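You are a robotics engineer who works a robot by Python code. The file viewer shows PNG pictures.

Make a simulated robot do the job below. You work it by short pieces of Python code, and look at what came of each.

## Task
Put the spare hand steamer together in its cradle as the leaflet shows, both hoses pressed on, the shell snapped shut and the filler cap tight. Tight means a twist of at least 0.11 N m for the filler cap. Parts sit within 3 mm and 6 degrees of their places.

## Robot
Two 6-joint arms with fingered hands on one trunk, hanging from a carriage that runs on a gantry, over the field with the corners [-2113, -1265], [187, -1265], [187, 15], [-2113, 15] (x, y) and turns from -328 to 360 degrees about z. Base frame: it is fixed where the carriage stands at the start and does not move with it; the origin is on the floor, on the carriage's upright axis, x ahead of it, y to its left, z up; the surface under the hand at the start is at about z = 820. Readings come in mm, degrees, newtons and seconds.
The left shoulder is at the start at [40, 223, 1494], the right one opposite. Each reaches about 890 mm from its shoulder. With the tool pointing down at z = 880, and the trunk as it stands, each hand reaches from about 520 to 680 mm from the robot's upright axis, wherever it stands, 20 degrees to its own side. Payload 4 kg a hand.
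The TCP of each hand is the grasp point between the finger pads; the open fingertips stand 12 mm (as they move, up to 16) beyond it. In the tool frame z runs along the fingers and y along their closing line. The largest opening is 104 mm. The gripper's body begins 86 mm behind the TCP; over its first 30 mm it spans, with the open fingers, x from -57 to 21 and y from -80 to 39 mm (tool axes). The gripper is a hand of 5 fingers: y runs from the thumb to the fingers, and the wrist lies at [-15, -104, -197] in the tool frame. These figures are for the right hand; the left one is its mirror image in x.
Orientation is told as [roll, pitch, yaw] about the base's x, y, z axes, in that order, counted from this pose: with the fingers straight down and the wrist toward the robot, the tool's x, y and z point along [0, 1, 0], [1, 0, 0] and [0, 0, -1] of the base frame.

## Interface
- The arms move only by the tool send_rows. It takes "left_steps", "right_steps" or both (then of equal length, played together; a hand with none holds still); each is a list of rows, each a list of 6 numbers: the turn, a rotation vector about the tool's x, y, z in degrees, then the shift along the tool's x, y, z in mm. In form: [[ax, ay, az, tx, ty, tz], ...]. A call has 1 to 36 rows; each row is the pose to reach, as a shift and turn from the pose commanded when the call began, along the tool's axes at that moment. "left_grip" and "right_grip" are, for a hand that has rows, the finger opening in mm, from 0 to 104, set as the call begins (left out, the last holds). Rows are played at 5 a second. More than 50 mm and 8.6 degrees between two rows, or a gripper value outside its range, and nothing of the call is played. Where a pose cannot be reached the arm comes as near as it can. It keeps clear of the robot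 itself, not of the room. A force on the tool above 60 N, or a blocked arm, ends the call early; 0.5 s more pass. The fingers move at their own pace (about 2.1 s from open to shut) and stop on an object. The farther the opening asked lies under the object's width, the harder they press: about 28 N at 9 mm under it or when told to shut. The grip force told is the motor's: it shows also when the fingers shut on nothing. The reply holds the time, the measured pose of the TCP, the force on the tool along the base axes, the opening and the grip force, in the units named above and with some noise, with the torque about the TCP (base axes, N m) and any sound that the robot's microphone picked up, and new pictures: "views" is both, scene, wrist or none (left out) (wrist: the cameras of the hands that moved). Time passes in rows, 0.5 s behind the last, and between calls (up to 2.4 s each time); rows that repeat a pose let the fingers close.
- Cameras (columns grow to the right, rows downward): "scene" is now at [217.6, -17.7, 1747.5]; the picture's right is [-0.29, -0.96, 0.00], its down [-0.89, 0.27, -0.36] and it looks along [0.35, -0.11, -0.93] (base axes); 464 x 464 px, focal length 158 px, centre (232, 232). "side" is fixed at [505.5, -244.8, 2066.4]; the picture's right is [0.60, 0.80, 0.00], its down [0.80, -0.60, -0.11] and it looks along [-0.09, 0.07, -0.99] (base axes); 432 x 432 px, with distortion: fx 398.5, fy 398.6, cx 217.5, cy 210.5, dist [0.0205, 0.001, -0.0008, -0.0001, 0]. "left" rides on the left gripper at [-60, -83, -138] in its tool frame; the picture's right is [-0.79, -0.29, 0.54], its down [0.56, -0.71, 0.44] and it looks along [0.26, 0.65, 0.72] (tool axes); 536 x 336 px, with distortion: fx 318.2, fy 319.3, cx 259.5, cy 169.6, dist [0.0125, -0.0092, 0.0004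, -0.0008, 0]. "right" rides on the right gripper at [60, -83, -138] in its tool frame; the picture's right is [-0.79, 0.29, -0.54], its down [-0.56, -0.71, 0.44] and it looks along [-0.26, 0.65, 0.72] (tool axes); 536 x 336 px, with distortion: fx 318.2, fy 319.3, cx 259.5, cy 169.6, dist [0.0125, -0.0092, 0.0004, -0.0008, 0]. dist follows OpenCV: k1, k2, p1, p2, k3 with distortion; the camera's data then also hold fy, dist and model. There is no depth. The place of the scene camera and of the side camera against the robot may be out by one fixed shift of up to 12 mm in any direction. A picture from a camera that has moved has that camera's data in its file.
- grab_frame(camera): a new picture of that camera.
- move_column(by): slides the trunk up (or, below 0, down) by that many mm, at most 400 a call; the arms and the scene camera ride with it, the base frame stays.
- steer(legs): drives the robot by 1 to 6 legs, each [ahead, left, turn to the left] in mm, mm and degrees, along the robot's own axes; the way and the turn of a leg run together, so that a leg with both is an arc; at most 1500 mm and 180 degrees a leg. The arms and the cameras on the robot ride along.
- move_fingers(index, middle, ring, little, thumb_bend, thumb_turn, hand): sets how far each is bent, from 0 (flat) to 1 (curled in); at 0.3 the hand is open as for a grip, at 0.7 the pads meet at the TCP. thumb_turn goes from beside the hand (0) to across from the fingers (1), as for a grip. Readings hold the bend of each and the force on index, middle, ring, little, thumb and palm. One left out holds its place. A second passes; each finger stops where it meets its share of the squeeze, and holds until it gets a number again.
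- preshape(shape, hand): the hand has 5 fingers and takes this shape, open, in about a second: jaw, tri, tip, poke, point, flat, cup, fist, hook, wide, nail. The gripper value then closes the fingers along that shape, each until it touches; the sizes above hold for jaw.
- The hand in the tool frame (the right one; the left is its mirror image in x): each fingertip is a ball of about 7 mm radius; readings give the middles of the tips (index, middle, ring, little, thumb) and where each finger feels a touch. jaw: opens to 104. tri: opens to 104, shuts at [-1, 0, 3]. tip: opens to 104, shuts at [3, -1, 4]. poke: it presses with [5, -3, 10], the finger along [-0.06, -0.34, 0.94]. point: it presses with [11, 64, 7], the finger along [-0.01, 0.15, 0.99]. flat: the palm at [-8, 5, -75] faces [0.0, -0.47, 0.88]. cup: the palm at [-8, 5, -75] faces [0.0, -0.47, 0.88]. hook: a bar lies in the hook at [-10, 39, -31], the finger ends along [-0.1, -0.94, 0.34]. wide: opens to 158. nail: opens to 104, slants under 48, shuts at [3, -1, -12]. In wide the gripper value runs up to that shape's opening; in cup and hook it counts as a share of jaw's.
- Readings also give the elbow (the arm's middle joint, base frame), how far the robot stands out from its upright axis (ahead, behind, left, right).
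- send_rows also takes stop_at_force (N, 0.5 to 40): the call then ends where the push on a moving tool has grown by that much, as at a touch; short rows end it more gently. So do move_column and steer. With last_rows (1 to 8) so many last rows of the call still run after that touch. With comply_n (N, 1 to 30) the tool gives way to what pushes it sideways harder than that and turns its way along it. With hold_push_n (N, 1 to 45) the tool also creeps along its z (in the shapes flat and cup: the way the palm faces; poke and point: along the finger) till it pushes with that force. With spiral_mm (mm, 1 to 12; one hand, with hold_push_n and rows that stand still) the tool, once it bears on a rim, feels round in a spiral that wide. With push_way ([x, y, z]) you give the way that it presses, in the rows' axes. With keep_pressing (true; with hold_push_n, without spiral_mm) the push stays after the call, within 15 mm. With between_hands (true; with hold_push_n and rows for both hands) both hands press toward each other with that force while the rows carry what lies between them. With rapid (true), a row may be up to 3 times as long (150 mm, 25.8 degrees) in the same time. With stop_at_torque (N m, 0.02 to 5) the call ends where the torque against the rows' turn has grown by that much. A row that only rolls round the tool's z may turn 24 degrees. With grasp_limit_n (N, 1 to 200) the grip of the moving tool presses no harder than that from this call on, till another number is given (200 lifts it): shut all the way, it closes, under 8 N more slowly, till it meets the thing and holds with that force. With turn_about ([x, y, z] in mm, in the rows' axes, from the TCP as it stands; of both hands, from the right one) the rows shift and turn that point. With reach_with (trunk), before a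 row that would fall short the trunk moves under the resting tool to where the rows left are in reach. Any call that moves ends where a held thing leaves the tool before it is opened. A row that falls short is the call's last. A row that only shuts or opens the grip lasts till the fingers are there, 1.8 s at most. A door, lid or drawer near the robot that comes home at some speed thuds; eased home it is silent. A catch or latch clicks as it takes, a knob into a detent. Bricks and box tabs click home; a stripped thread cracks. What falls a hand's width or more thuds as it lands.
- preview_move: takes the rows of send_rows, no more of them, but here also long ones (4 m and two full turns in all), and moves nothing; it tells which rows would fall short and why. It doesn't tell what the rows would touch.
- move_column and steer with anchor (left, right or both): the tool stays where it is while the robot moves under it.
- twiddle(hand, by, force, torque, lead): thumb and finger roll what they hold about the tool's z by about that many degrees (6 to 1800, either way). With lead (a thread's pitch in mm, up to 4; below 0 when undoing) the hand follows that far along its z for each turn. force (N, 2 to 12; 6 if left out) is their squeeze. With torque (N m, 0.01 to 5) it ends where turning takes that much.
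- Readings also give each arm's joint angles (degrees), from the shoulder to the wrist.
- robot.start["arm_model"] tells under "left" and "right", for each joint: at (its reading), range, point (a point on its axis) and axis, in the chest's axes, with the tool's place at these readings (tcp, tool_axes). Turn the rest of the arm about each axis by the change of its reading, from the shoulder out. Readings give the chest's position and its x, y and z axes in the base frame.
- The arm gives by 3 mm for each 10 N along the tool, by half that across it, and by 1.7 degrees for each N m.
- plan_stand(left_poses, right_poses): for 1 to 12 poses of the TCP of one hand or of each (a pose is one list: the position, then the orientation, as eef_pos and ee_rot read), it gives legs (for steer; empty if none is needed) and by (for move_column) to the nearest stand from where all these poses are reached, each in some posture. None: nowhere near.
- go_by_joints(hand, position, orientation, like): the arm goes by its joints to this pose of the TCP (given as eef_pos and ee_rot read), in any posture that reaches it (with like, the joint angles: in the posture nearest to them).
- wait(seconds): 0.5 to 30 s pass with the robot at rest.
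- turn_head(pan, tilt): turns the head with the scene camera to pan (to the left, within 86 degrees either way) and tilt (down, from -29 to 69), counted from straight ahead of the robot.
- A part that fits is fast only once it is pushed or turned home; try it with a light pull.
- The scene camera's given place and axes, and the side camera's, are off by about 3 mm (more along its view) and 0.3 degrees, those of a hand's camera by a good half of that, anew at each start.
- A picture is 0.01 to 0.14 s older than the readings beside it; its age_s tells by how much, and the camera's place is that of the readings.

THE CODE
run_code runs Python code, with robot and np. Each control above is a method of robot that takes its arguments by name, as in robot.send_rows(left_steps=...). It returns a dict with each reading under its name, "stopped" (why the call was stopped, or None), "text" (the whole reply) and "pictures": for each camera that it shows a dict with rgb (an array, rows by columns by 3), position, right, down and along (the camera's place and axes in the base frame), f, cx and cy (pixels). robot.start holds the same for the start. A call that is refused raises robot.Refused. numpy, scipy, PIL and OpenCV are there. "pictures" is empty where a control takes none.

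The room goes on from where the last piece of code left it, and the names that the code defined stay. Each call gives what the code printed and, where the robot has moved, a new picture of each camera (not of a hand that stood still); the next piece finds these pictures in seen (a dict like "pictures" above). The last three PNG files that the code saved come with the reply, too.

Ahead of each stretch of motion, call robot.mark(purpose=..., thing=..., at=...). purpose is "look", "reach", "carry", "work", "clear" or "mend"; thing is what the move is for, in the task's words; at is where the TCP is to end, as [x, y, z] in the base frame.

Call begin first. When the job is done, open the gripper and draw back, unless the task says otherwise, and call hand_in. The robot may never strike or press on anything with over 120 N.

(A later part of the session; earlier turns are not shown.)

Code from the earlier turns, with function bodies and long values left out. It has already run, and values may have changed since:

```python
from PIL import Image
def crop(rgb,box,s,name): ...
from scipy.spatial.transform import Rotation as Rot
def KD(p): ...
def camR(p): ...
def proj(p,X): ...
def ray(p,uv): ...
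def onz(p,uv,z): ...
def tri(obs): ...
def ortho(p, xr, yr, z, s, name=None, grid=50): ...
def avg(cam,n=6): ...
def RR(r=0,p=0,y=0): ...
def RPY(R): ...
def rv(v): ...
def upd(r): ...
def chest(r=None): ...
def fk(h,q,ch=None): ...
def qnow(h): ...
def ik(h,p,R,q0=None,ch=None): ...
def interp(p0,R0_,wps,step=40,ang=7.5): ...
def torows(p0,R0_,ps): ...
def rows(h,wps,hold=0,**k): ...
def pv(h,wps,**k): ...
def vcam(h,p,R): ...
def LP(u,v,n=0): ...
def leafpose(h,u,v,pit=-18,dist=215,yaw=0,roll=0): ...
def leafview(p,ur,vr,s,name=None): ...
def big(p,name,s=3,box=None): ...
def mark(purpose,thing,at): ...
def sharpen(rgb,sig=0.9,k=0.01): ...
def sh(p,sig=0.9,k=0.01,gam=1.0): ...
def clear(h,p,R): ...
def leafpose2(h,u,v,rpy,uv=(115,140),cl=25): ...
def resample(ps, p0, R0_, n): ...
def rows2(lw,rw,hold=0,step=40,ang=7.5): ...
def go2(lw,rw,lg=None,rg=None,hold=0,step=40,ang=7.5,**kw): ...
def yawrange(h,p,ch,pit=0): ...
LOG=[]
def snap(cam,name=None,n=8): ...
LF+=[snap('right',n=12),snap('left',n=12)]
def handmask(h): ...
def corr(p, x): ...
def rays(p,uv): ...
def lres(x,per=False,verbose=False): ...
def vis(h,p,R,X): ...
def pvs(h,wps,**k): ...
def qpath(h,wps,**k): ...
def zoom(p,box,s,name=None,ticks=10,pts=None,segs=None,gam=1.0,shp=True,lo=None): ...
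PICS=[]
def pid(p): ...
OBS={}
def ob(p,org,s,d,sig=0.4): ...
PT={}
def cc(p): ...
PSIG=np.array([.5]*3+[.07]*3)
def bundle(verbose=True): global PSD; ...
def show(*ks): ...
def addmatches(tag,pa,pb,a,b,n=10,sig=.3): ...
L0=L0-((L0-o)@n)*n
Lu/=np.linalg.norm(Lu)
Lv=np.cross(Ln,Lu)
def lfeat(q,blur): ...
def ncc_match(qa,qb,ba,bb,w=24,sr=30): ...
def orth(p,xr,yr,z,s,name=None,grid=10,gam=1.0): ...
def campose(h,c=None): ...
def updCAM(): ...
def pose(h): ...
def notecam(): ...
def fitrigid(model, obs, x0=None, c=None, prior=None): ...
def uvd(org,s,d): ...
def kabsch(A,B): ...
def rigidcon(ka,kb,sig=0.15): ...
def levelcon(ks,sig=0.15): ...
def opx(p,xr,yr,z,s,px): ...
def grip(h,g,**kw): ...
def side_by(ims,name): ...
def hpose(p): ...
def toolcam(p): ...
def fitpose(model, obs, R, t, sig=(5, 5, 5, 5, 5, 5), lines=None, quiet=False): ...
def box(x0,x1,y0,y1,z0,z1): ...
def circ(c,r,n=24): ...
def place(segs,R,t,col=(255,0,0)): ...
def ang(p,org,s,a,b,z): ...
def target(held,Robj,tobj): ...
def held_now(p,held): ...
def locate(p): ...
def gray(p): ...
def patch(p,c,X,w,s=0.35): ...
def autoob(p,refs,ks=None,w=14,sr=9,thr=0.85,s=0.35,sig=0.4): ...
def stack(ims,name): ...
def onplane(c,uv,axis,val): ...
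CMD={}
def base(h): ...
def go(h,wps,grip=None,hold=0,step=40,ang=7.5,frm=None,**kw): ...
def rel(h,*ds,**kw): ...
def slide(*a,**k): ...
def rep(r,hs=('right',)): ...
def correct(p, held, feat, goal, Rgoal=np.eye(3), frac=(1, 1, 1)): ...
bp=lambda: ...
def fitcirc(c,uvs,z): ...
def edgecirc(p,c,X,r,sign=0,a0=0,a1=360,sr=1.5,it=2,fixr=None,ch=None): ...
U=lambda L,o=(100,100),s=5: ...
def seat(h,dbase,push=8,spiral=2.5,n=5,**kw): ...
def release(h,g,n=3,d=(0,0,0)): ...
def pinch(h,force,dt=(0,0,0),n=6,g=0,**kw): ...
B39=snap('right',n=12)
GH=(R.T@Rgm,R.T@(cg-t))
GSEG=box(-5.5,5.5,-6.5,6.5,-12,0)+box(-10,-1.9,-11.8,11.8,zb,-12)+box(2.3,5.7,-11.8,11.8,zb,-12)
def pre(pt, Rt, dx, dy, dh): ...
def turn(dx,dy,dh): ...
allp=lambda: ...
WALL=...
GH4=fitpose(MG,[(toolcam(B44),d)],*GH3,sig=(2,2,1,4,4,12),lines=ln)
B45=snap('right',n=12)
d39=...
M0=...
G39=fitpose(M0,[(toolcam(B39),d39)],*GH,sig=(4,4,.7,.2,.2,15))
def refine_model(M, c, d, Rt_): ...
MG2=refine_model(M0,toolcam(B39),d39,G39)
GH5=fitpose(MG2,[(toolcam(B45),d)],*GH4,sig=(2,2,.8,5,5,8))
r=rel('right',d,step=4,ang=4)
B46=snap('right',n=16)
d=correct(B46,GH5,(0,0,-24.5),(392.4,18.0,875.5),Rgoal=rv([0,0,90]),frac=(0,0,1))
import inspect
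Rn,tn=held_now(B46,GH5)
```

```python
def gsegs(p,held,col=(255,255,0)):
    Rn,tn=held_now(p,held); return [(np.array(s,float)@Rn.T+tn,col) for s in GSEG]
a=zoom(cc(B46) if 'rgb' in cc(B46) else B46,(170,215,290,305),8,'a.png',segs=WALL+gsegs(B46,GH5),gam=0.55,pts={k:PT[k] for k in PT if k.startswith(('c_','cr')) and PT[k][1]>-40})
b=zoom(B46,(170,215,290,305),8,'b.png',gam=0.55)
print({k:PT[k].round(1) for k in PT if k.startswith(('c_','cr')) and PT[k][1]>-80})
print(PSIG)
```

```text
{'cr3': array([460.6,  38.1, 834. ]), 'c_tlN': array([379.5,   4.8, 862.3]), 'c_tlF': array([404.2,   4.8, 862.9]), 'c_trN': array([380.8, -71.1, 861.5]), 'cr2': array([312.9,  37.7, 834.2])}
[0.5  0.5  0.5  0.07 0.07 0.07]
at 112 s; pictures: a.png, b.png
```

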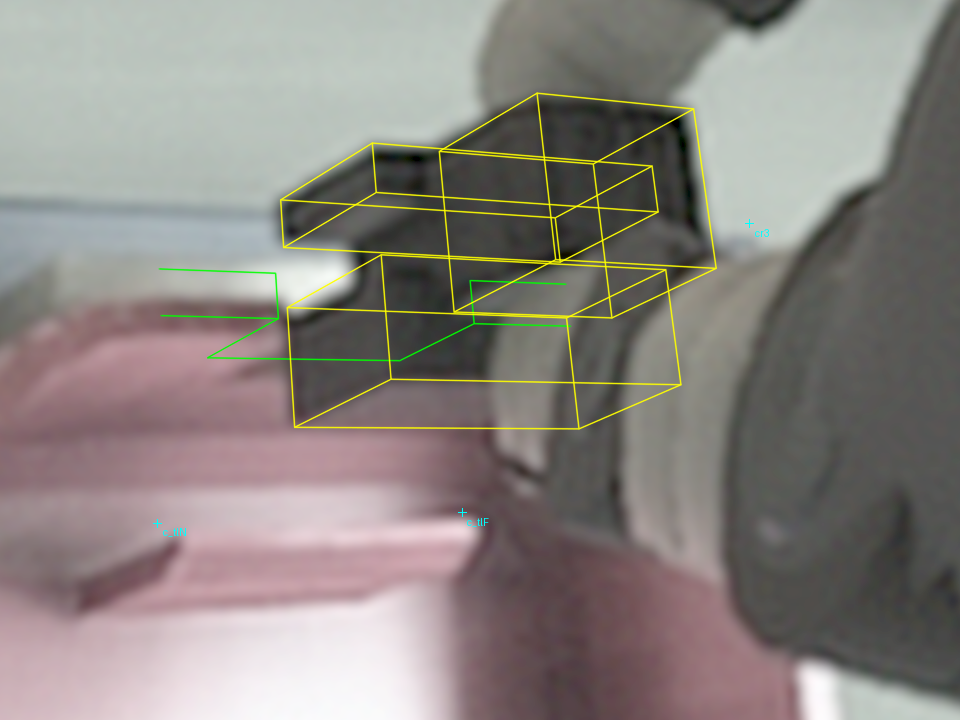

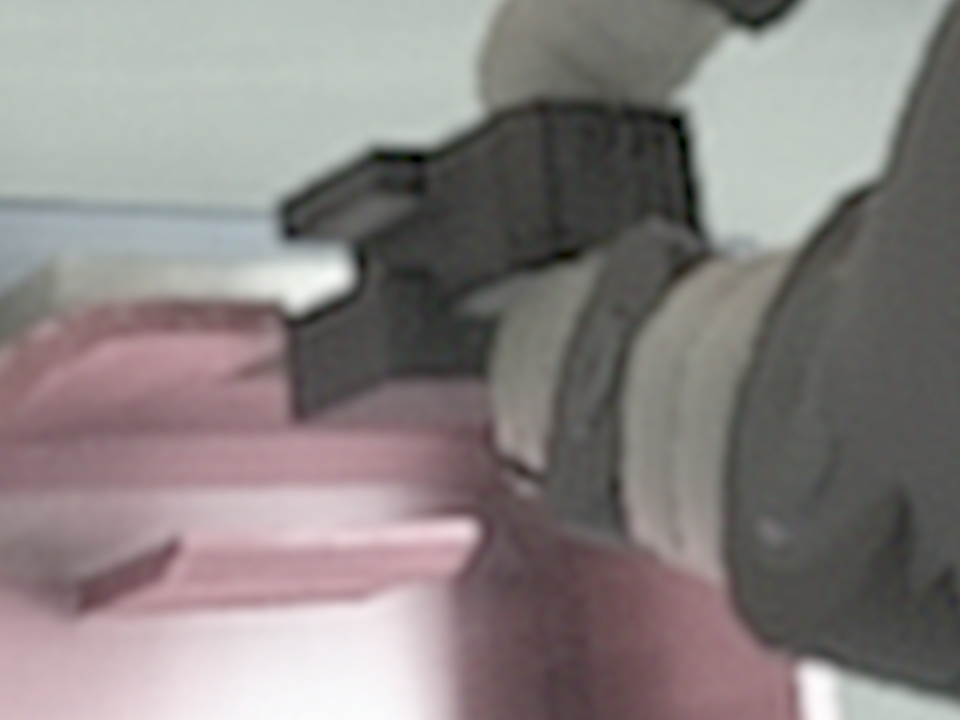

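```python
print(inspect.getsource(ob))
B47=snap('right','B47')
for q in (B46,B47):
    print(q['position'], hpose(q)[0])
zoom(B47,(20,215,320,336),4,'a.png',segs=WALL+gsegs(B47,GH5),gam=0.6,pts={k:PT[k] for k in PT if k.startswith(('c_','cr')) and PT[k][1]>-80})
print([ (PICS[i]['name'],k,OBS[(i,k)][0].round(1)) for (i,k) in OBS if k in('c_tlN','c_tlF','cr2')])
```

```text
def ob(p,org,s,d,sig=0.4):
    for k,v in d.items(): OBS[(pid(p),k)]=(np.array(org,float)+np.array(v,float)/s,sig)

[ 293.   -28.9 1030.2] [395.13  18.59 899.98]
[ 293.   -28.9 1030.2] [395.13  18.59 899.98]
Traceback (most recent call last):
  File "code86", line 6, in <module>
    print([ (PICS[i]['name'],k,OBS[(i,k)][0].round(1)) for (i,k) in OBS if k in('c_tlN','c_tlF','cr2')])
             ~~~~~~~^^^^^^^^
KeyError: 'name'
at 112 s; pictures: a.png
```

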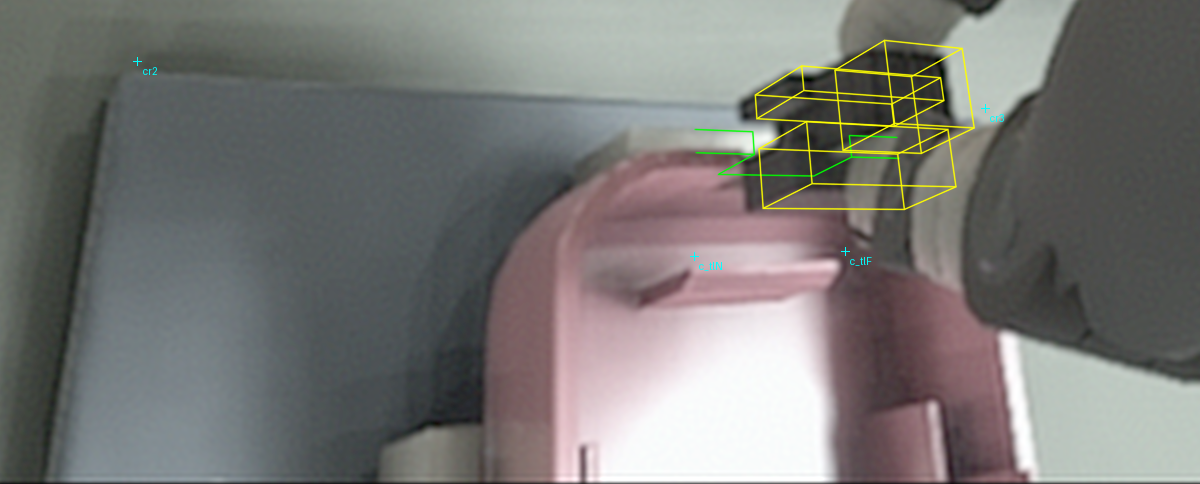

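```python
ob(B47,(20,215),4,{'cr2':(121,74),'c_tlN':(689,271),'c_tlF':(836,264)})
locate(B47)
c=cc(B47)
zoom(c,(170,215,290,305),8,'a.png',segs=WALL+gsegs(B47,GH5),gam=0.55,pts={k:PT[k] for k in PT if k.startswith(('c_','cr')) and PT[k][1]>-40})
zoom(c,(20,215,320,336),4,'b.png',segs=WALL+gsegs(B47,GH5),gam=0.6,pts={k:PT[k] for k in PT if k.startswith(('c_','cr')) and PT[k][1]>-80})
Rn,tn=held_now(B47,GH5); print(tn+Rn@np.array([0.2,0,-24.52]), RPY(Rn) if False else Rot.from_matrix(Rn).as_rotvec(degrees=True))
```

```text
located [-0.7  -0.69  0.89  0.04 -0.01  0.04] rms 0.7
[394.52  19.58 875.15] [ 0.13  0.74 89.74]
at 112 s; pictures: a.png, b.png
```

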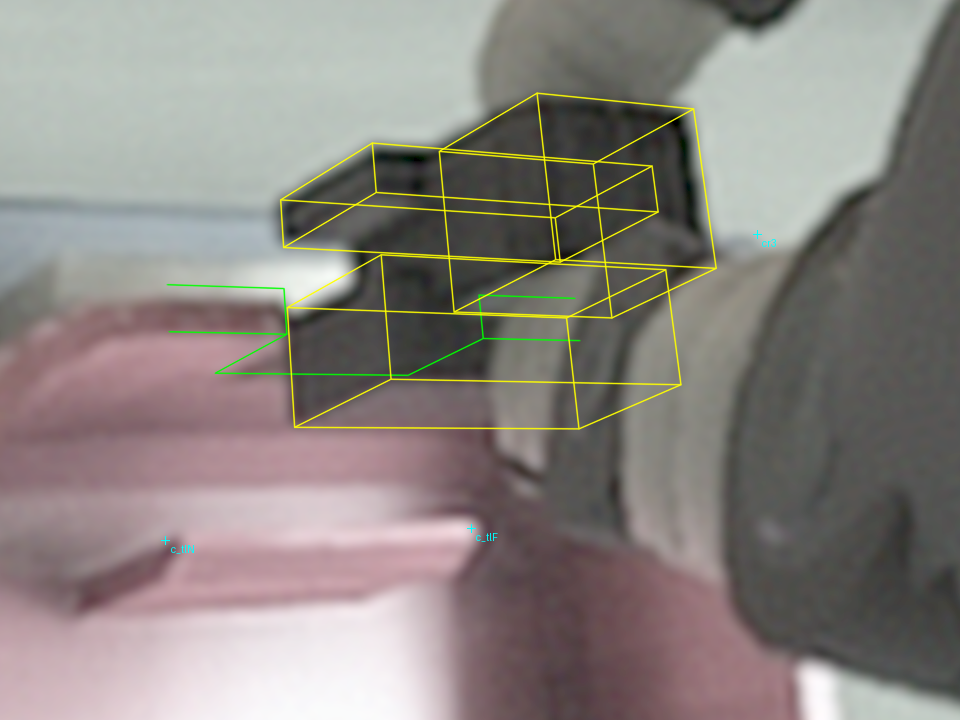

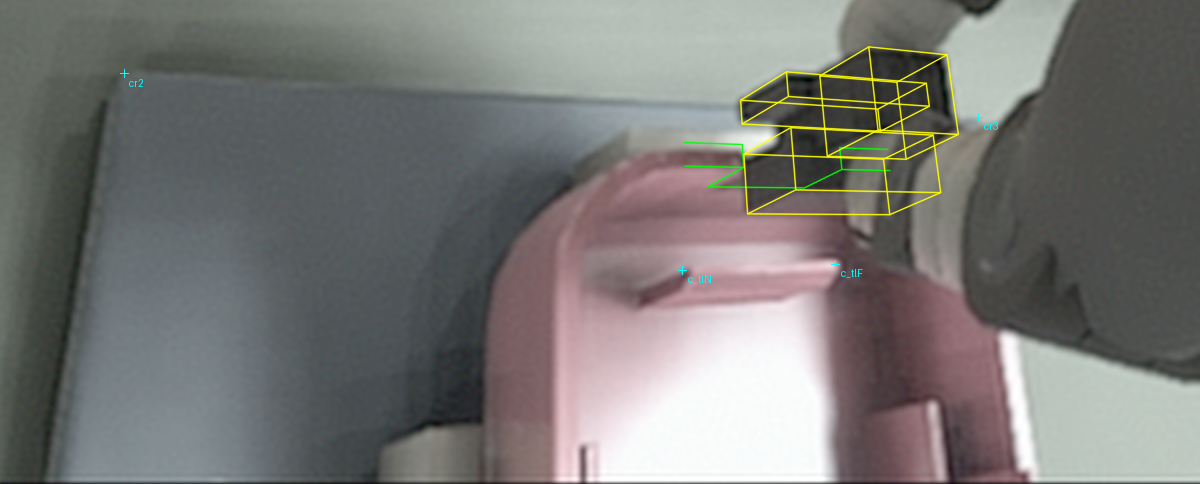

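```python
mark('carry','cord grommet',[392.6,17,884])
r=rel('right',(-2.2,-1.9,-1.2),hold=1)
B48=snap('right','B48')
got=autoob(B48,[B47],ks=['cr2','c_tlN','c_tlF'])
c=cc(B48)
zoom(c,(170,215,290,305),8,'a.png',segs=WALL+gsegs(B48,GH5),gam=0.55,pts={k:PT[k] for k in PT if k.startswith(('c_','cr')) and PT[k][1]>-40})
Rn,tn=held_now(B48,GH5); print(tn+Rn@np.array([0.2,0,-24.52]), Rot.from_matrix(Rn).as_rotvec(degrees=True))
```

```text
right t 112.1 p [393.8, 18.9, 896.3] rot [-2.9, -3.3, 61.4] F [-0.7, -0.3, 0.0] T [0.0, 0.0, -0.02] open 2.5 gf 11.2 ff [11.1, 0.0, 0.0, 0.0, 12.3, 0.1]
matched ['cr2', 'c_tlN', 'c_tlF']
located [ 0.12 -0.01  0.79  0.01  0.04  0.01] rms 0.81
[392.32  17.37 873.57] [-0.05  0.64 89.84]
at 112 s; pictures: scene, side, a.png
```

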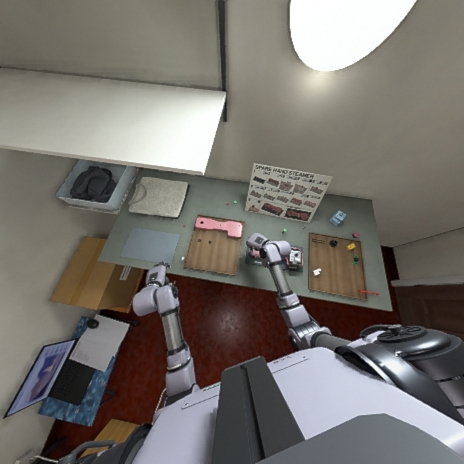

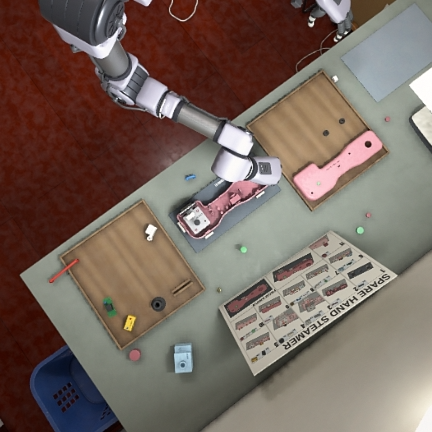

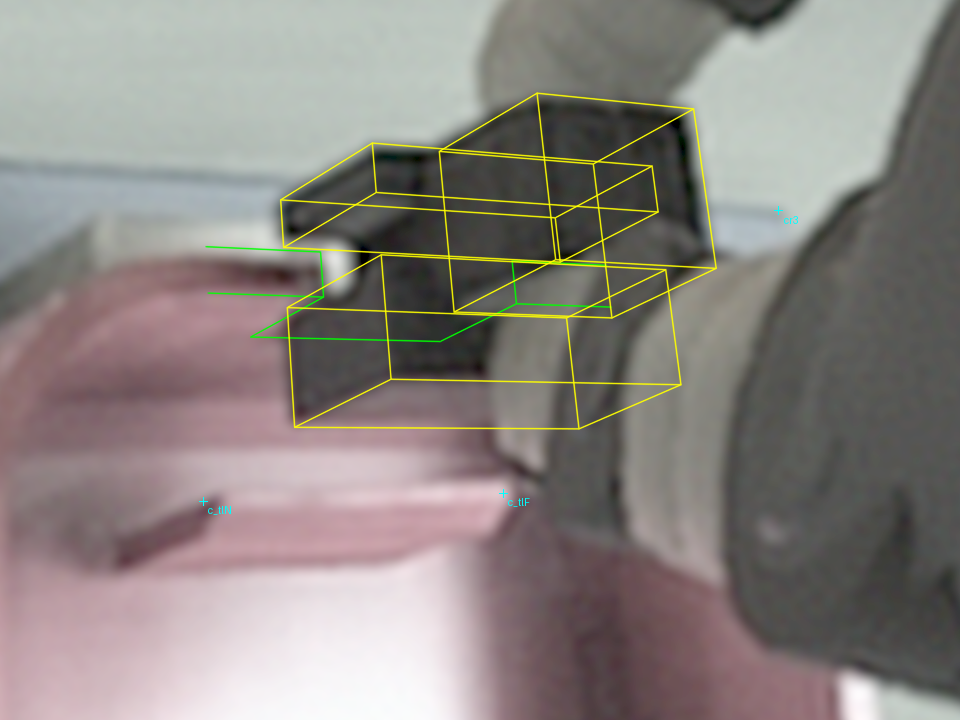

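```python
r=rel('right',(-0.2,0,-4),(-0.3,0,-8),(-0.3,0,-11),(-0.3,0,-14),stop_at_force=3)
print(r['text'][:400])
B49=snap('right','B49')
got=autoob(B49,[B48],ks=['cr2','c_tlN','c_tlF'])
c=cc(B49)
zoom(c,(170,215,290,305),8,'a.png',segs=WALL+gsegs(B49,GH5),gam=0.55,pts={k:PT[k] for k in PT if k.startswith(('c_','cr')) and PT[k][1]>-40})
Rn,tn=held_now(B49,GH5); print(tn+Rn@np.array([0.2,0,-24.52]), Rot.from_matrix(Rn).as_rotvec(degrees=True))
```

```text
STOPPED: stopped in row 3 (right hand): the force on the tool changed by as much as was asked; the commanded pose now l
right t 113.3 p [391.9, 17.7, 891.5] rot [-2.9, -3.1, 61.5] F [-0.1, -0.8, 1.8] T [0.0, 0.03, 0.01] open 2.5 gf 10.7 ff [11.0, 0.1, 0.0, 0.1, 12.9, 0.1]
time_s: 113.3
left_eef_pos: [166.6, 401.6, 955.8]
left_ee_rot: [-0.3, -0.1, 26.5]
left_contact_force: [0.1, 0.1, 0.0]
left_torque: [0.02, 0.0, 0.0]
left_opening: 69.8
left_grasp_force: 0.0
left_shape: jaw
left_bend: [0.43, 0.43, 0.43, 0.44, 0.43, 0.99]
left_finger forces: [0.0, 0.0, 0.1, 0.0, 0.0, 0.0]
left_fingertips: [[-9.1, 41.7, 3.0], [10.1, 42.2, 4.0], [30.1, 41.8, 0.0], [51.0, 39.1, -11.9], 
matched ['cr2', 'c_tlN', 'c_tlF']
located [ 0.32  0.01  0.42  0.01  0.04 -0.02] rms 1.03
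[392.39  18.11 869.14] [-0.08  0.71 89.85]
at 113 s; pictures: scene, right, side, a.png
```

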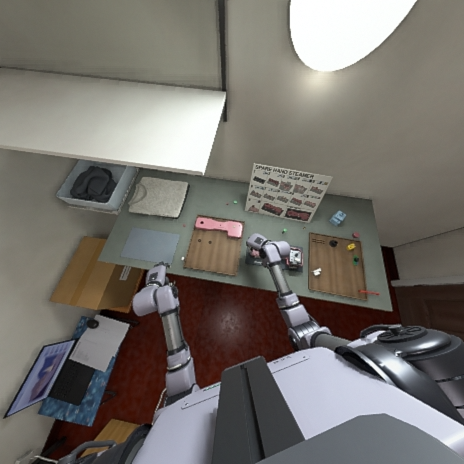

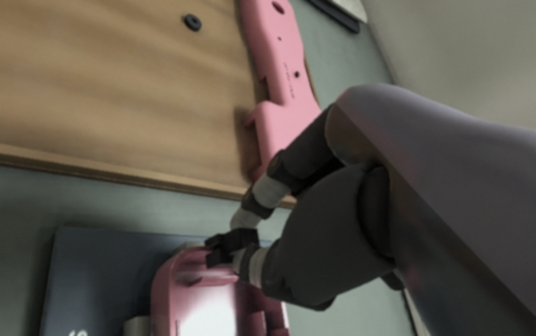

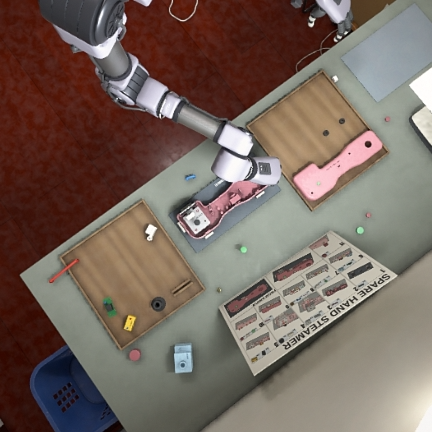

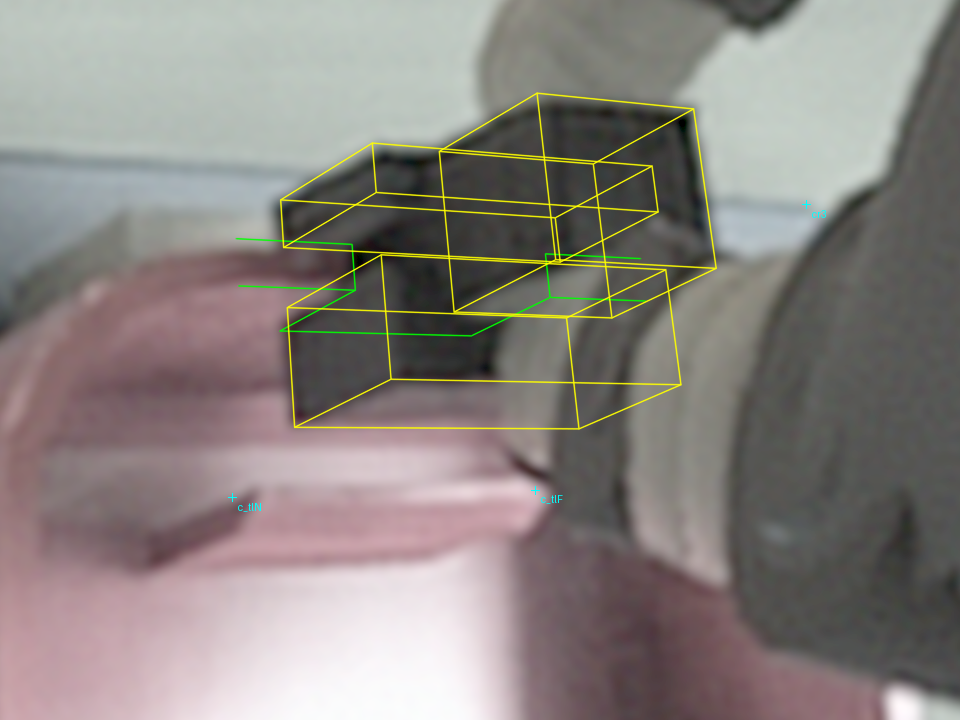

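```python
mark('work','cord grommet',[392,17.5,884])
r=seat('right',(0,0,0),push=7,spiral=0,n=6)
print([l for l in r['text'].split('\n') if 'sound' in l or 'push' in l])
B50=snap('right','B50')
got=autoob(B50,[B48,B49],ks=['cr2','c_tlN','c_tlF'])
c=cc(B50)
zoom(c,(170,215,290,305),8,'a.png',segs=WALL+gsegs(B50,GH5),gam=0.55,pts={k:PT[k] for k in PT if k.startswith(('c_','cr')) and PT[k][1]>-40})
Rn,tn=held_now(B50,GH5); print(tn+Rn@np.array([0.2,0,-24.52]), Rot.from_matrix(Rn).as_rotvec(degrees=True))
```

```text
right t 114.6 p [393.3, 17.8, 890.5] rot [-3.1, -3.1, 61.2] F [0.4, -2.1, 5.8] T [-0.05, 0.05, 0.0] open 2.5 gf 10.8 ff [11.0, 0.1, 0.0, 0.1, 16.9, 0.0]
[]
matched ['cr2', 'c_tlN', 'c_tlF']
located [ 0.75  0.26  0.52 -0.01  0.07 -0.  ] rms 0.94
[393.69  18.55 867.78] [-0.25  0.73 89.85]
at 115 s; pictures: scene, side, a.png
```

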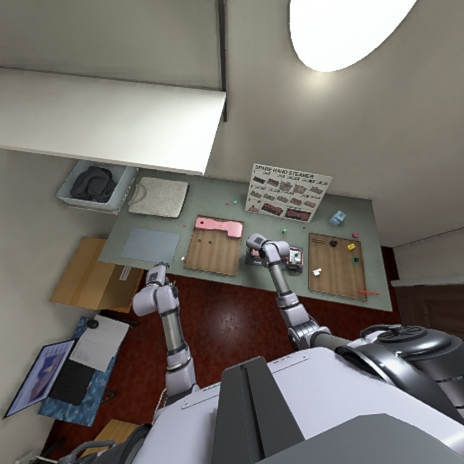

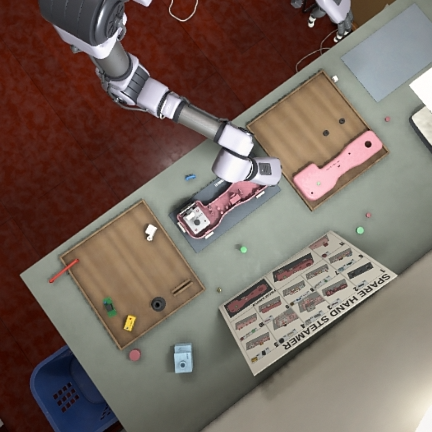

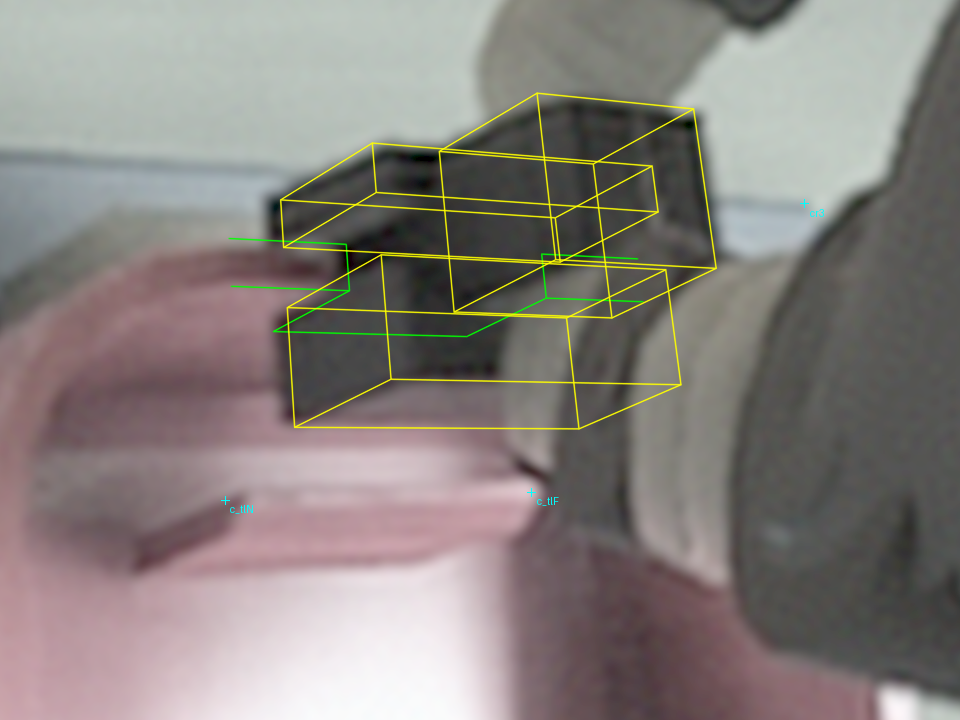

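```python
zoom(B50,(190,220,270,280),12,'a.png',gam=0.45,lo=(20,200))
zoom(B49,(190,220,270,280),12,'b.png',gam=0.45,lo=(20,200))
zoom(B48,(190,220,270,280),12,'c.png',gam=0.45,lo=(20,200))
```

```text
at 115 s; pictures: a.png, b.png, c.png
```

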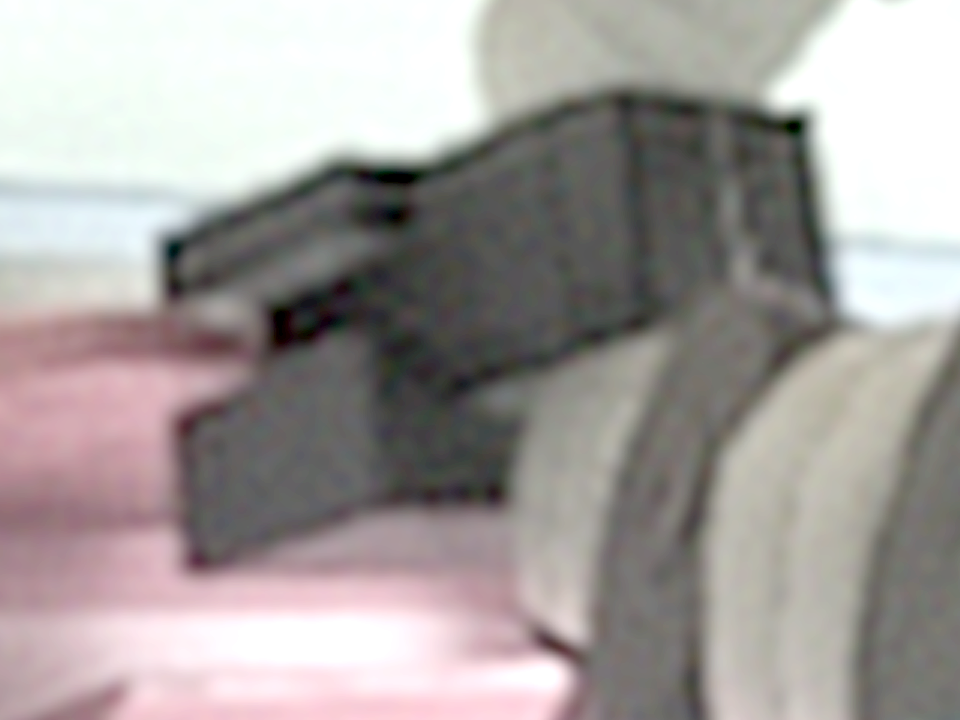

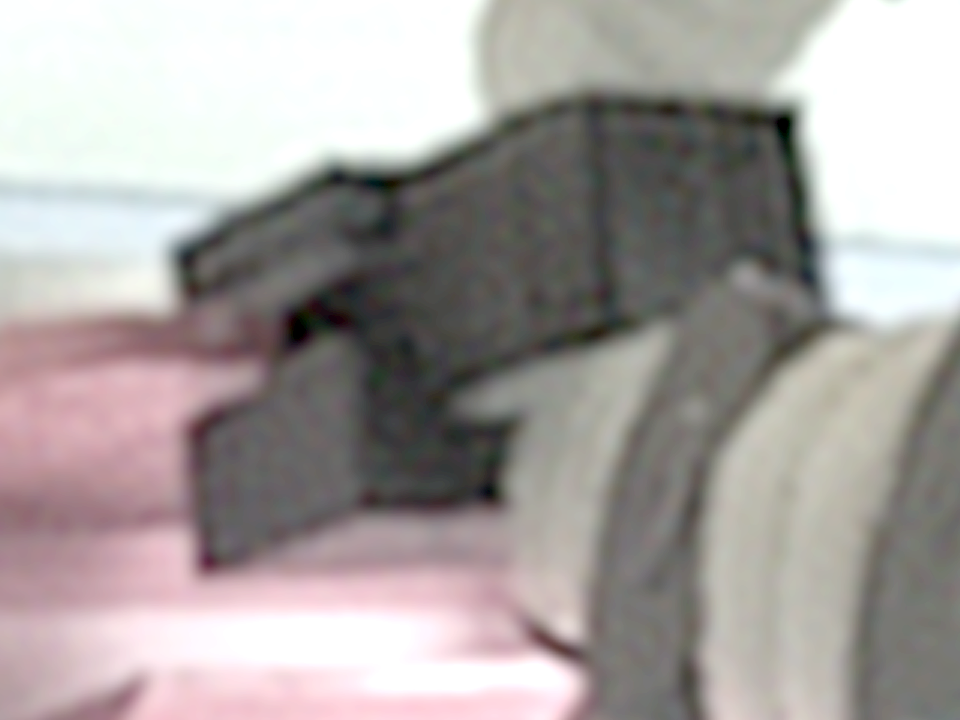

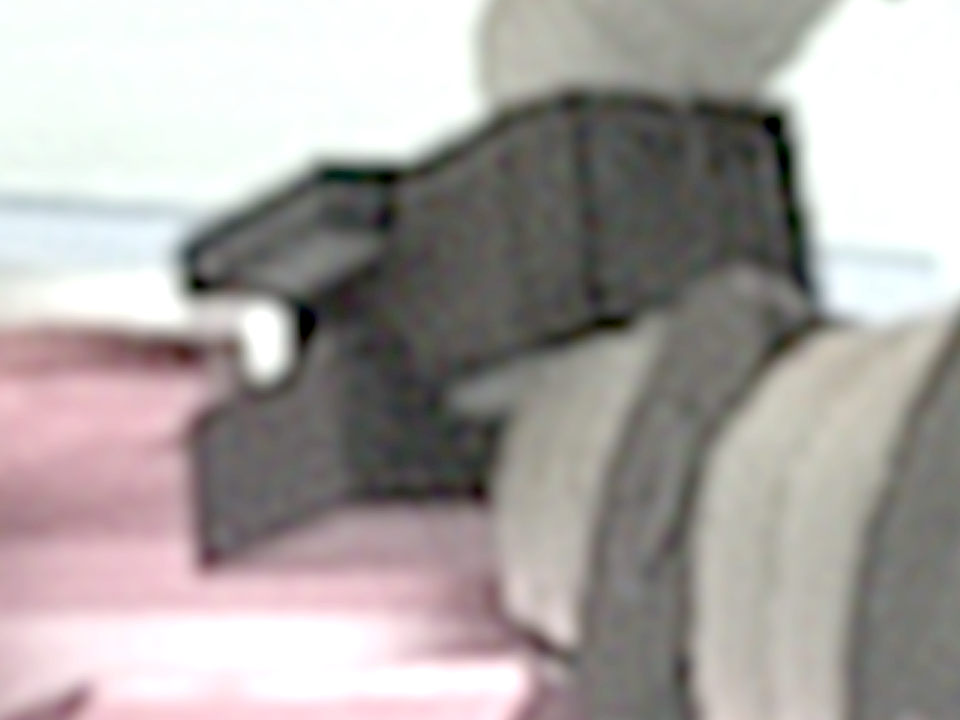

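```python
def U(px,org=(190,220),s=12): return np.array(org,float)+np.array(px,float)/s
o48={'a':U((185,248)),'b':U((205,567)),'c':U((575,92)),'d':U((785,106)),'e':U((320,163)),'f':U((345,503))}
o50={'a':U((163,243)),'b':U((192,567)),'c':U((620,91)),'d':U((806,115)),'e':U((338,160)),'f':U((383,507))}
GM={'a':[5.7,11.8,-24.52],'b':[-10,11.8,-24.52],'c':[5.5,6.5,0],'d':[5.5,-6.5,0],'e':[5.7,11.8,-12],'f':[-10,11.8,-12]}
# take B48 as the reference for the corner positions
c48=toolcam(B48)
d={k:o50[k]-o48[k]+proj(c48,GH5[0]@np.array(GM[k])+GH5[1]) for k in GM}
print({k:(o48[k]-proj(c48,GH5[0]@np.array(GM[k])+GH5[1])).round(1) for k in GM})
GH6=fitpose(GM,[(toolcam(B50),d)],GH5[0],GH5[1],sig=(.7,.5,.7,8,8,3))
Rn,tn=held_now(B50,GH6); print(tn+Rn@np.array([0.2,0,-21]), tn+Rn@np.array([0.2,8,-21]), tn+Rn@np.array([0.2,-8,-21]),Rot.from_matrix(Rn@rv([0,0,-90])).as_rotvec(degrees=True))
Rn,tn=held_now(B49,GH5); print(tn+Rn@np.array([0.2,0,-21]))
# ray of the core's lower near edge and of the notch's edge in B48
c=cc(B48); print(onz(c,U((295,345)),877.1), onz(c,U((240,335)),872.7))
```

```text
{'a': array([0.4, 0.7]), 'b': array([ 0.3, -1.1]), 'c': array([0.8, 1.1]), 'd': array([-1.2,  0.3]), 'e': array([0.2, 0.8]), 'f': array([-0.1, -0.4])}
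fit [-1.23  0.17 -0.93  4.43  8.33 -1.49] +- [0.24 0.32 0.58 0.9  0.88 0.8 ] res px [ 0.1 -0.   0.2  0.3  0.2  0.2 -0.6 -0.1  0.2 -0.1 -0.5 -0.1]
[391.37  18.06 872.6 ] [383.49  17.84 873.95] [399.25  18.28 871.25] [-0.64  9.69  1.63]
[392.41  18.14 872.66]
[384.21  17.05 877.1 ] [383.93  18.75 872.7 ]
at 115 s; pictures: none, as the robot has not moved
```

```python
mark('mend','cord grommet',[390,17.5,893])
v=correct(B50,GH6,[0.2,0,-21],[392.8,17.9,873.8],rv([0,0,90]),frac=(0.5,0.95,0.5))
CMD.pop('right',None)
print(pose('right'))
r=rel('right',(0,0,1.2),v,hold=1)
B51=snap('right','B51')
got=autoob(B51,[B48,B49,B50],ks=['cr2','c_tlN','c_tlF'])
c=cc(B51)
zoom(c,(170,215,290,305),8,'a.png',segs=WALL+gsegs(B51,GH6),gam=0.55,pts={k:PT[k] for k in PT if k.startswith(('c_','cr')) and PT[k][1]>-40})
zoom(B51,(190,220,270,280),12,'b.png',gam=0.45,lo=(20,200))
Rn,tn=held_now(B51,GH6); print(tn+Rn@np.array([0.2,0,-21]), Rot.from_matrix(Rn@rv([0,0,-90])).as_rotvec(degrees=True))
```

```text
part point [391.37  18.06 872.6 ] turn [ 0.32 -9.21 -0.82] shift [-1.68 -0.29  1.38]
(array([393.09,  18.43, 891.16]), array([[-0.87,  0.48,  0.07],
       [ 0.48,  0.88,  0.02],
       [-0.05,  0.06, -1.  ]]))
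right t 115.7 p [390.5, 18.6, 891.2] rot [-11.0, -7.8, 61.0] F [0.2, -0.5, 4.8] T [-0.02, 0.0, -0.03] open 2.5 gf 11.2 ff [11.6, 0.0, 0.0, 0.0, 15.0, 0.1]
matched ['cr2', 'c_tlN', 'c_tlF']
located [ 0.48 -0.11  0.79 -0.01  0.06  0.04] rms 0.62
[392.06  18.15 873.09] [-0.31  0.65  0.5 ]
at 116 s; pictures: scene, right, side, a.png, b.png
```

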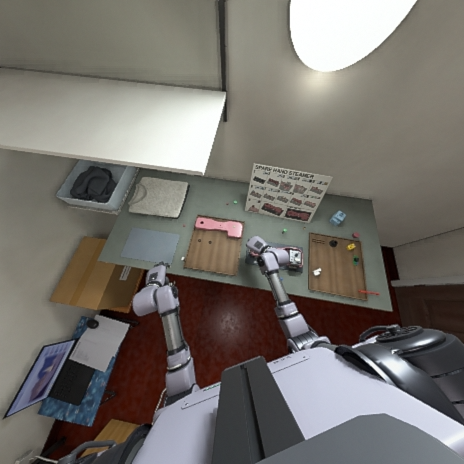

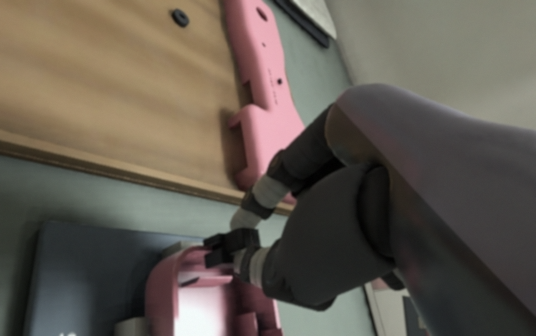

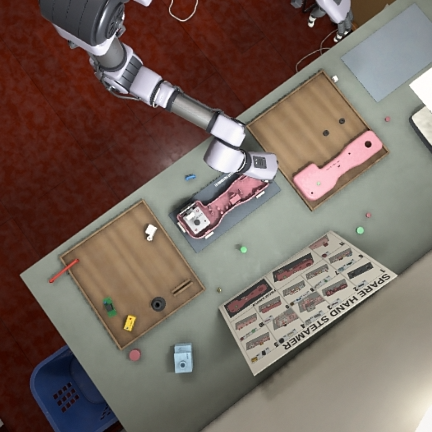

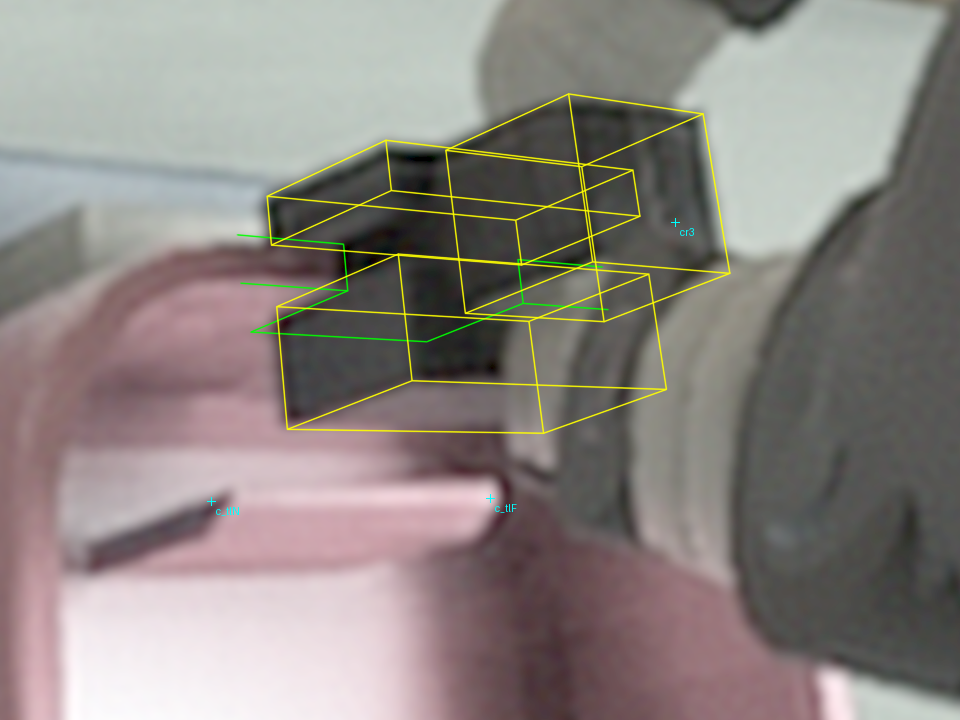

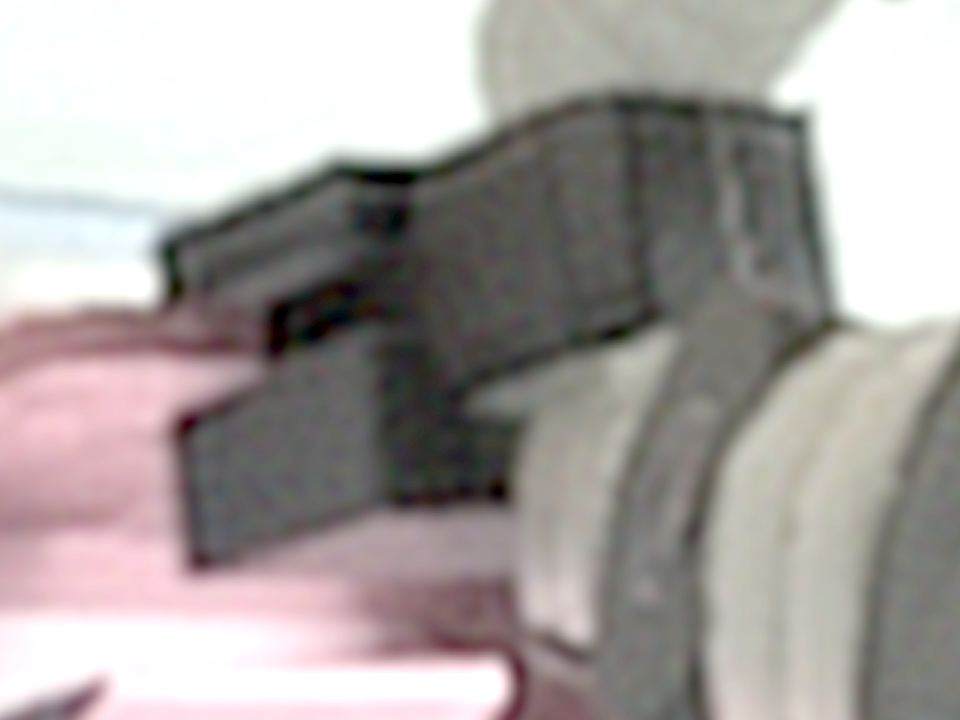

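```python
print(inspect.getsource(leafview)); print(type(LF), len(LF))
try: print([ (k) for k in LF] if isinstance(LF,dict) else [(q.get('name'),q['cam']) for q in LF])
except Exception as e: print(e)
for q in LOG:
    if q.get('cam') in('right','left'):
        c=cc(q); X=np.array([392.3,18,868]); 
        if (X-c['position'])@c['along']>0:
            u=proj(c,X)
            if 0<u[0]<536 and 0<u[1]<336: print(q.get('name'),u.round(0),(c['position']-X).round(0))
```

```text
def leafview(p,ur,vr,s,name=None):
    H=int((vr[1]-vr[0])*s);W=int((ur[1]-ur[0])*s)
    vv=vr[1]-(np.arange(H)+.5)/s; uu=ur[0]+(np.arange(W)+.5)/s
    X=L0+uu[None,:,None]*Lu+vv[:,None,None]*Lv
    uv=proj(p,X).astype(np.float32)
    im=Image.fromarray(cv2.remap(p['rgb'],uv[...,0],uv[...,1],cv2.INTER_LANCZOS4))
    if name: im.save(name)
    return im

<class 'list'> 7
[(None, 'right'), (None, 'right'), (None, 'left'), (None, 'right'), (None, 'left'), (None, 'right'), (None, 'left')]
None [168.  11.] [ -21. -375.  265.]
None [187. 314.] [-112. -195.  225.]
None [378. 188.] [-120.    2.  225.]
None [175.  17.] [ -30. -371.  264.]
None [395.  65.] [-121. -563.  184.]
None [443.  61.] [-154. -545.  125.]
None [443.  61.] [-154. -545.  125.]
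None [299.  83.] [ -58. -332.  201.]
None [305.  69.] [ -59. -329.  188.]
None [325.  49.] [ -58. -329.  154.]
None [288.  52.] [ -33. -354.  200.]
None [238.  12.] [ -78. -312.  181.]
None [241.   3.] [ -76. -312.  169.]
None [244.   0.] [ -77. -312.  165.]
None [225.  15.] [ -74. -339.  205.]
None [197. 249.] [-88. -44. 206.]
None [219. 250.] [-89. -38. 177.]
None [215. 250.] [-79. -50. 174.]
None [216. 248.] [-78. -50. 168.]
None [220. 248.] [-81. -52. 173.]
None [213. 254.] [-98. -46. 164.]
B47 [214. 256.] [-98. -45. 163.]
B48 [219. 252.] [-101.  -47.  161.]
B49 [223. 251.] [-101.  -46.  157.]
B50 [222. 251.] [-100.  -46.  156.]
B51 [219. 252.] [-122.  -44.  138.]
at 116 s; pictures: none, as the robot has not moved
```

```python
ims=[]
L=[]
for q in LOG:
    if q.get('cam') in('right','left'):
        c=cc(q); X=np.array([392.3,18,868]); 
        if (X-c['position'])@c['along']>0:
            u=proj(c,X)
            if 0<u[0]<536 and 0<u[1]<336: L.append((q,u))
for i in (1,2,15,16):
    q,u=L[i]; u=u.round()
    ims.append(zoom(cc(q),(u[0]-30,u[1]-22,u[0]+30,u[1]+22),8,gam=0.7,segs=WALL))
W=Image.new('RGB',(960,704))
for i,im in enumerate(ims): W.paste(im,((i%2)*480,(i//2)*352))
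W.save('a.png')
print(L0,Lu,Lv)
leafview(LF[3],(-220,220),(-20,300),3,'b.png')
```

```text
[649.57  85.5  826.  ] [-0.05 -1.   -0.  ] [ 0.5  -0.03  0.87]
at 116 s; pictures: a.png, b.png
```

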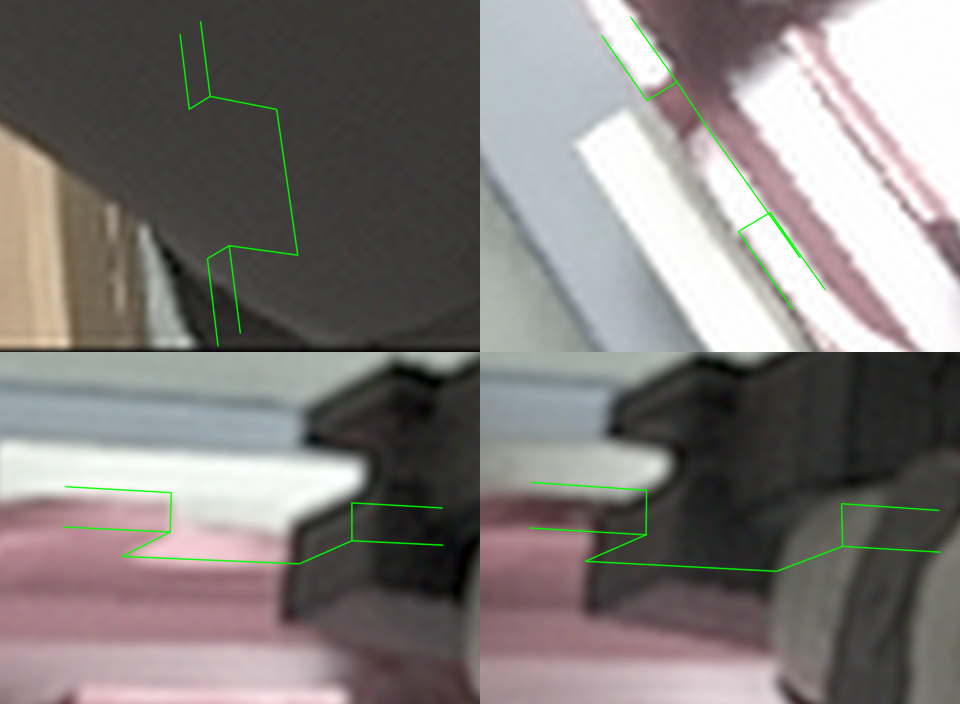

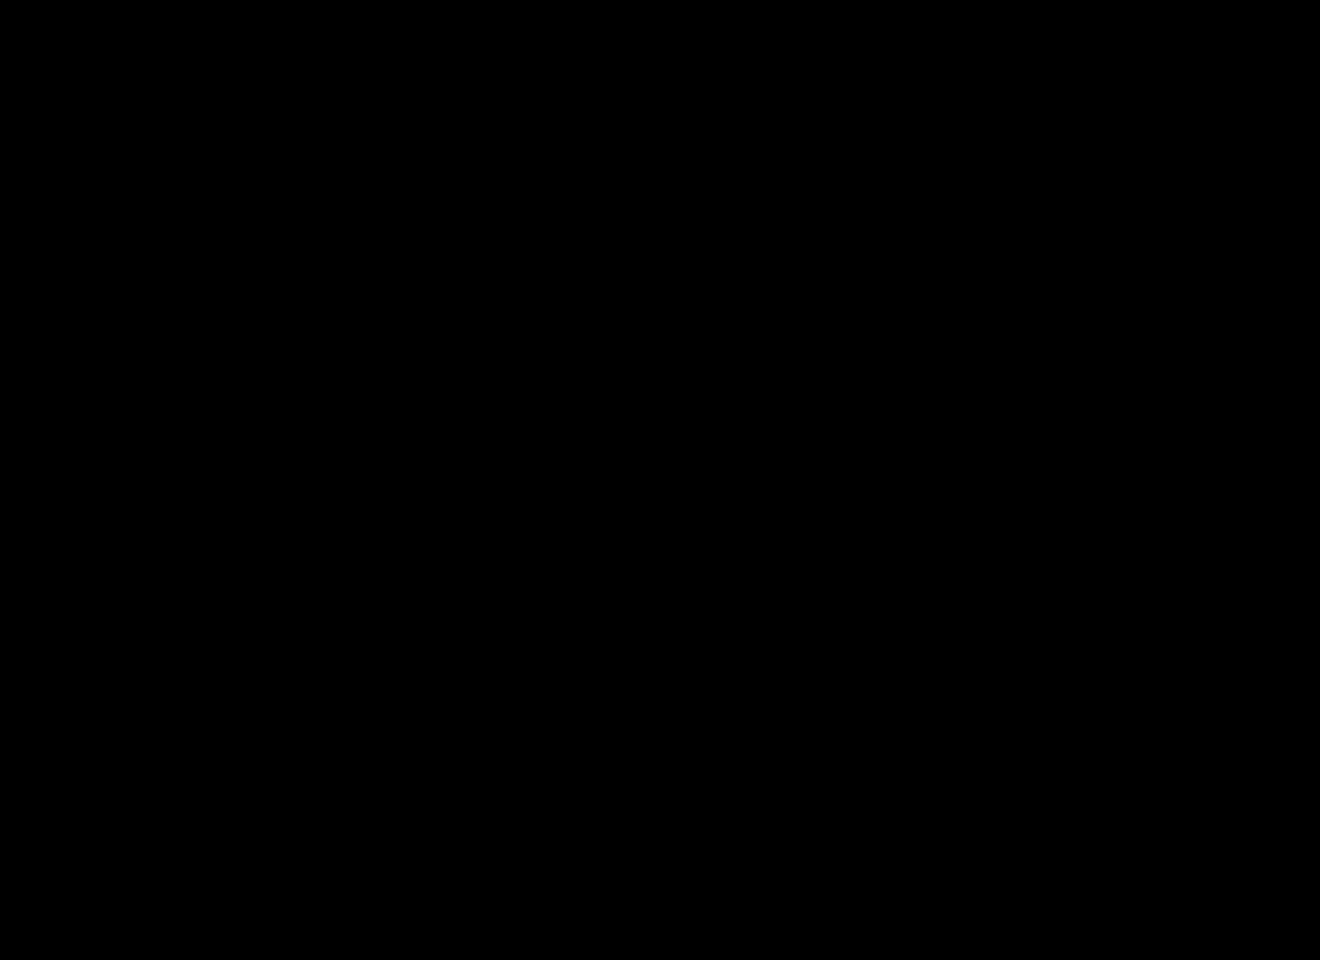

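```python
for i,q in enumerate(LF):
    X=L0+210*Lu+150*Lv
    print(i,q['cam'],proj(q,X).round(0),np.linalg.norm(q['position']-X).round(0))
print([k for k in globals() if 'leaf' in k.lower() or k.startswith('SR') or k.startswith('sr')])
leafview(LF[3],(0,420),(0,300),3,'a.png')
leafview(LF[5],(0,420),(0,300),3,'b.png')
```

```text
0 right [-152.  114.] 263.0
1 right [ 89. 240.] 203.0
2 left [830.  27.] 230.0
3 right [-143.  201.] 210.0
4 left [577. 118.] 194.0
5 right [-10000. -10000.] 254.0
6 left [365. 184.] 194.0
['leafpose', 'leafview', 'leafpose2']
at 116 s; pictures: a.png, b.png
```

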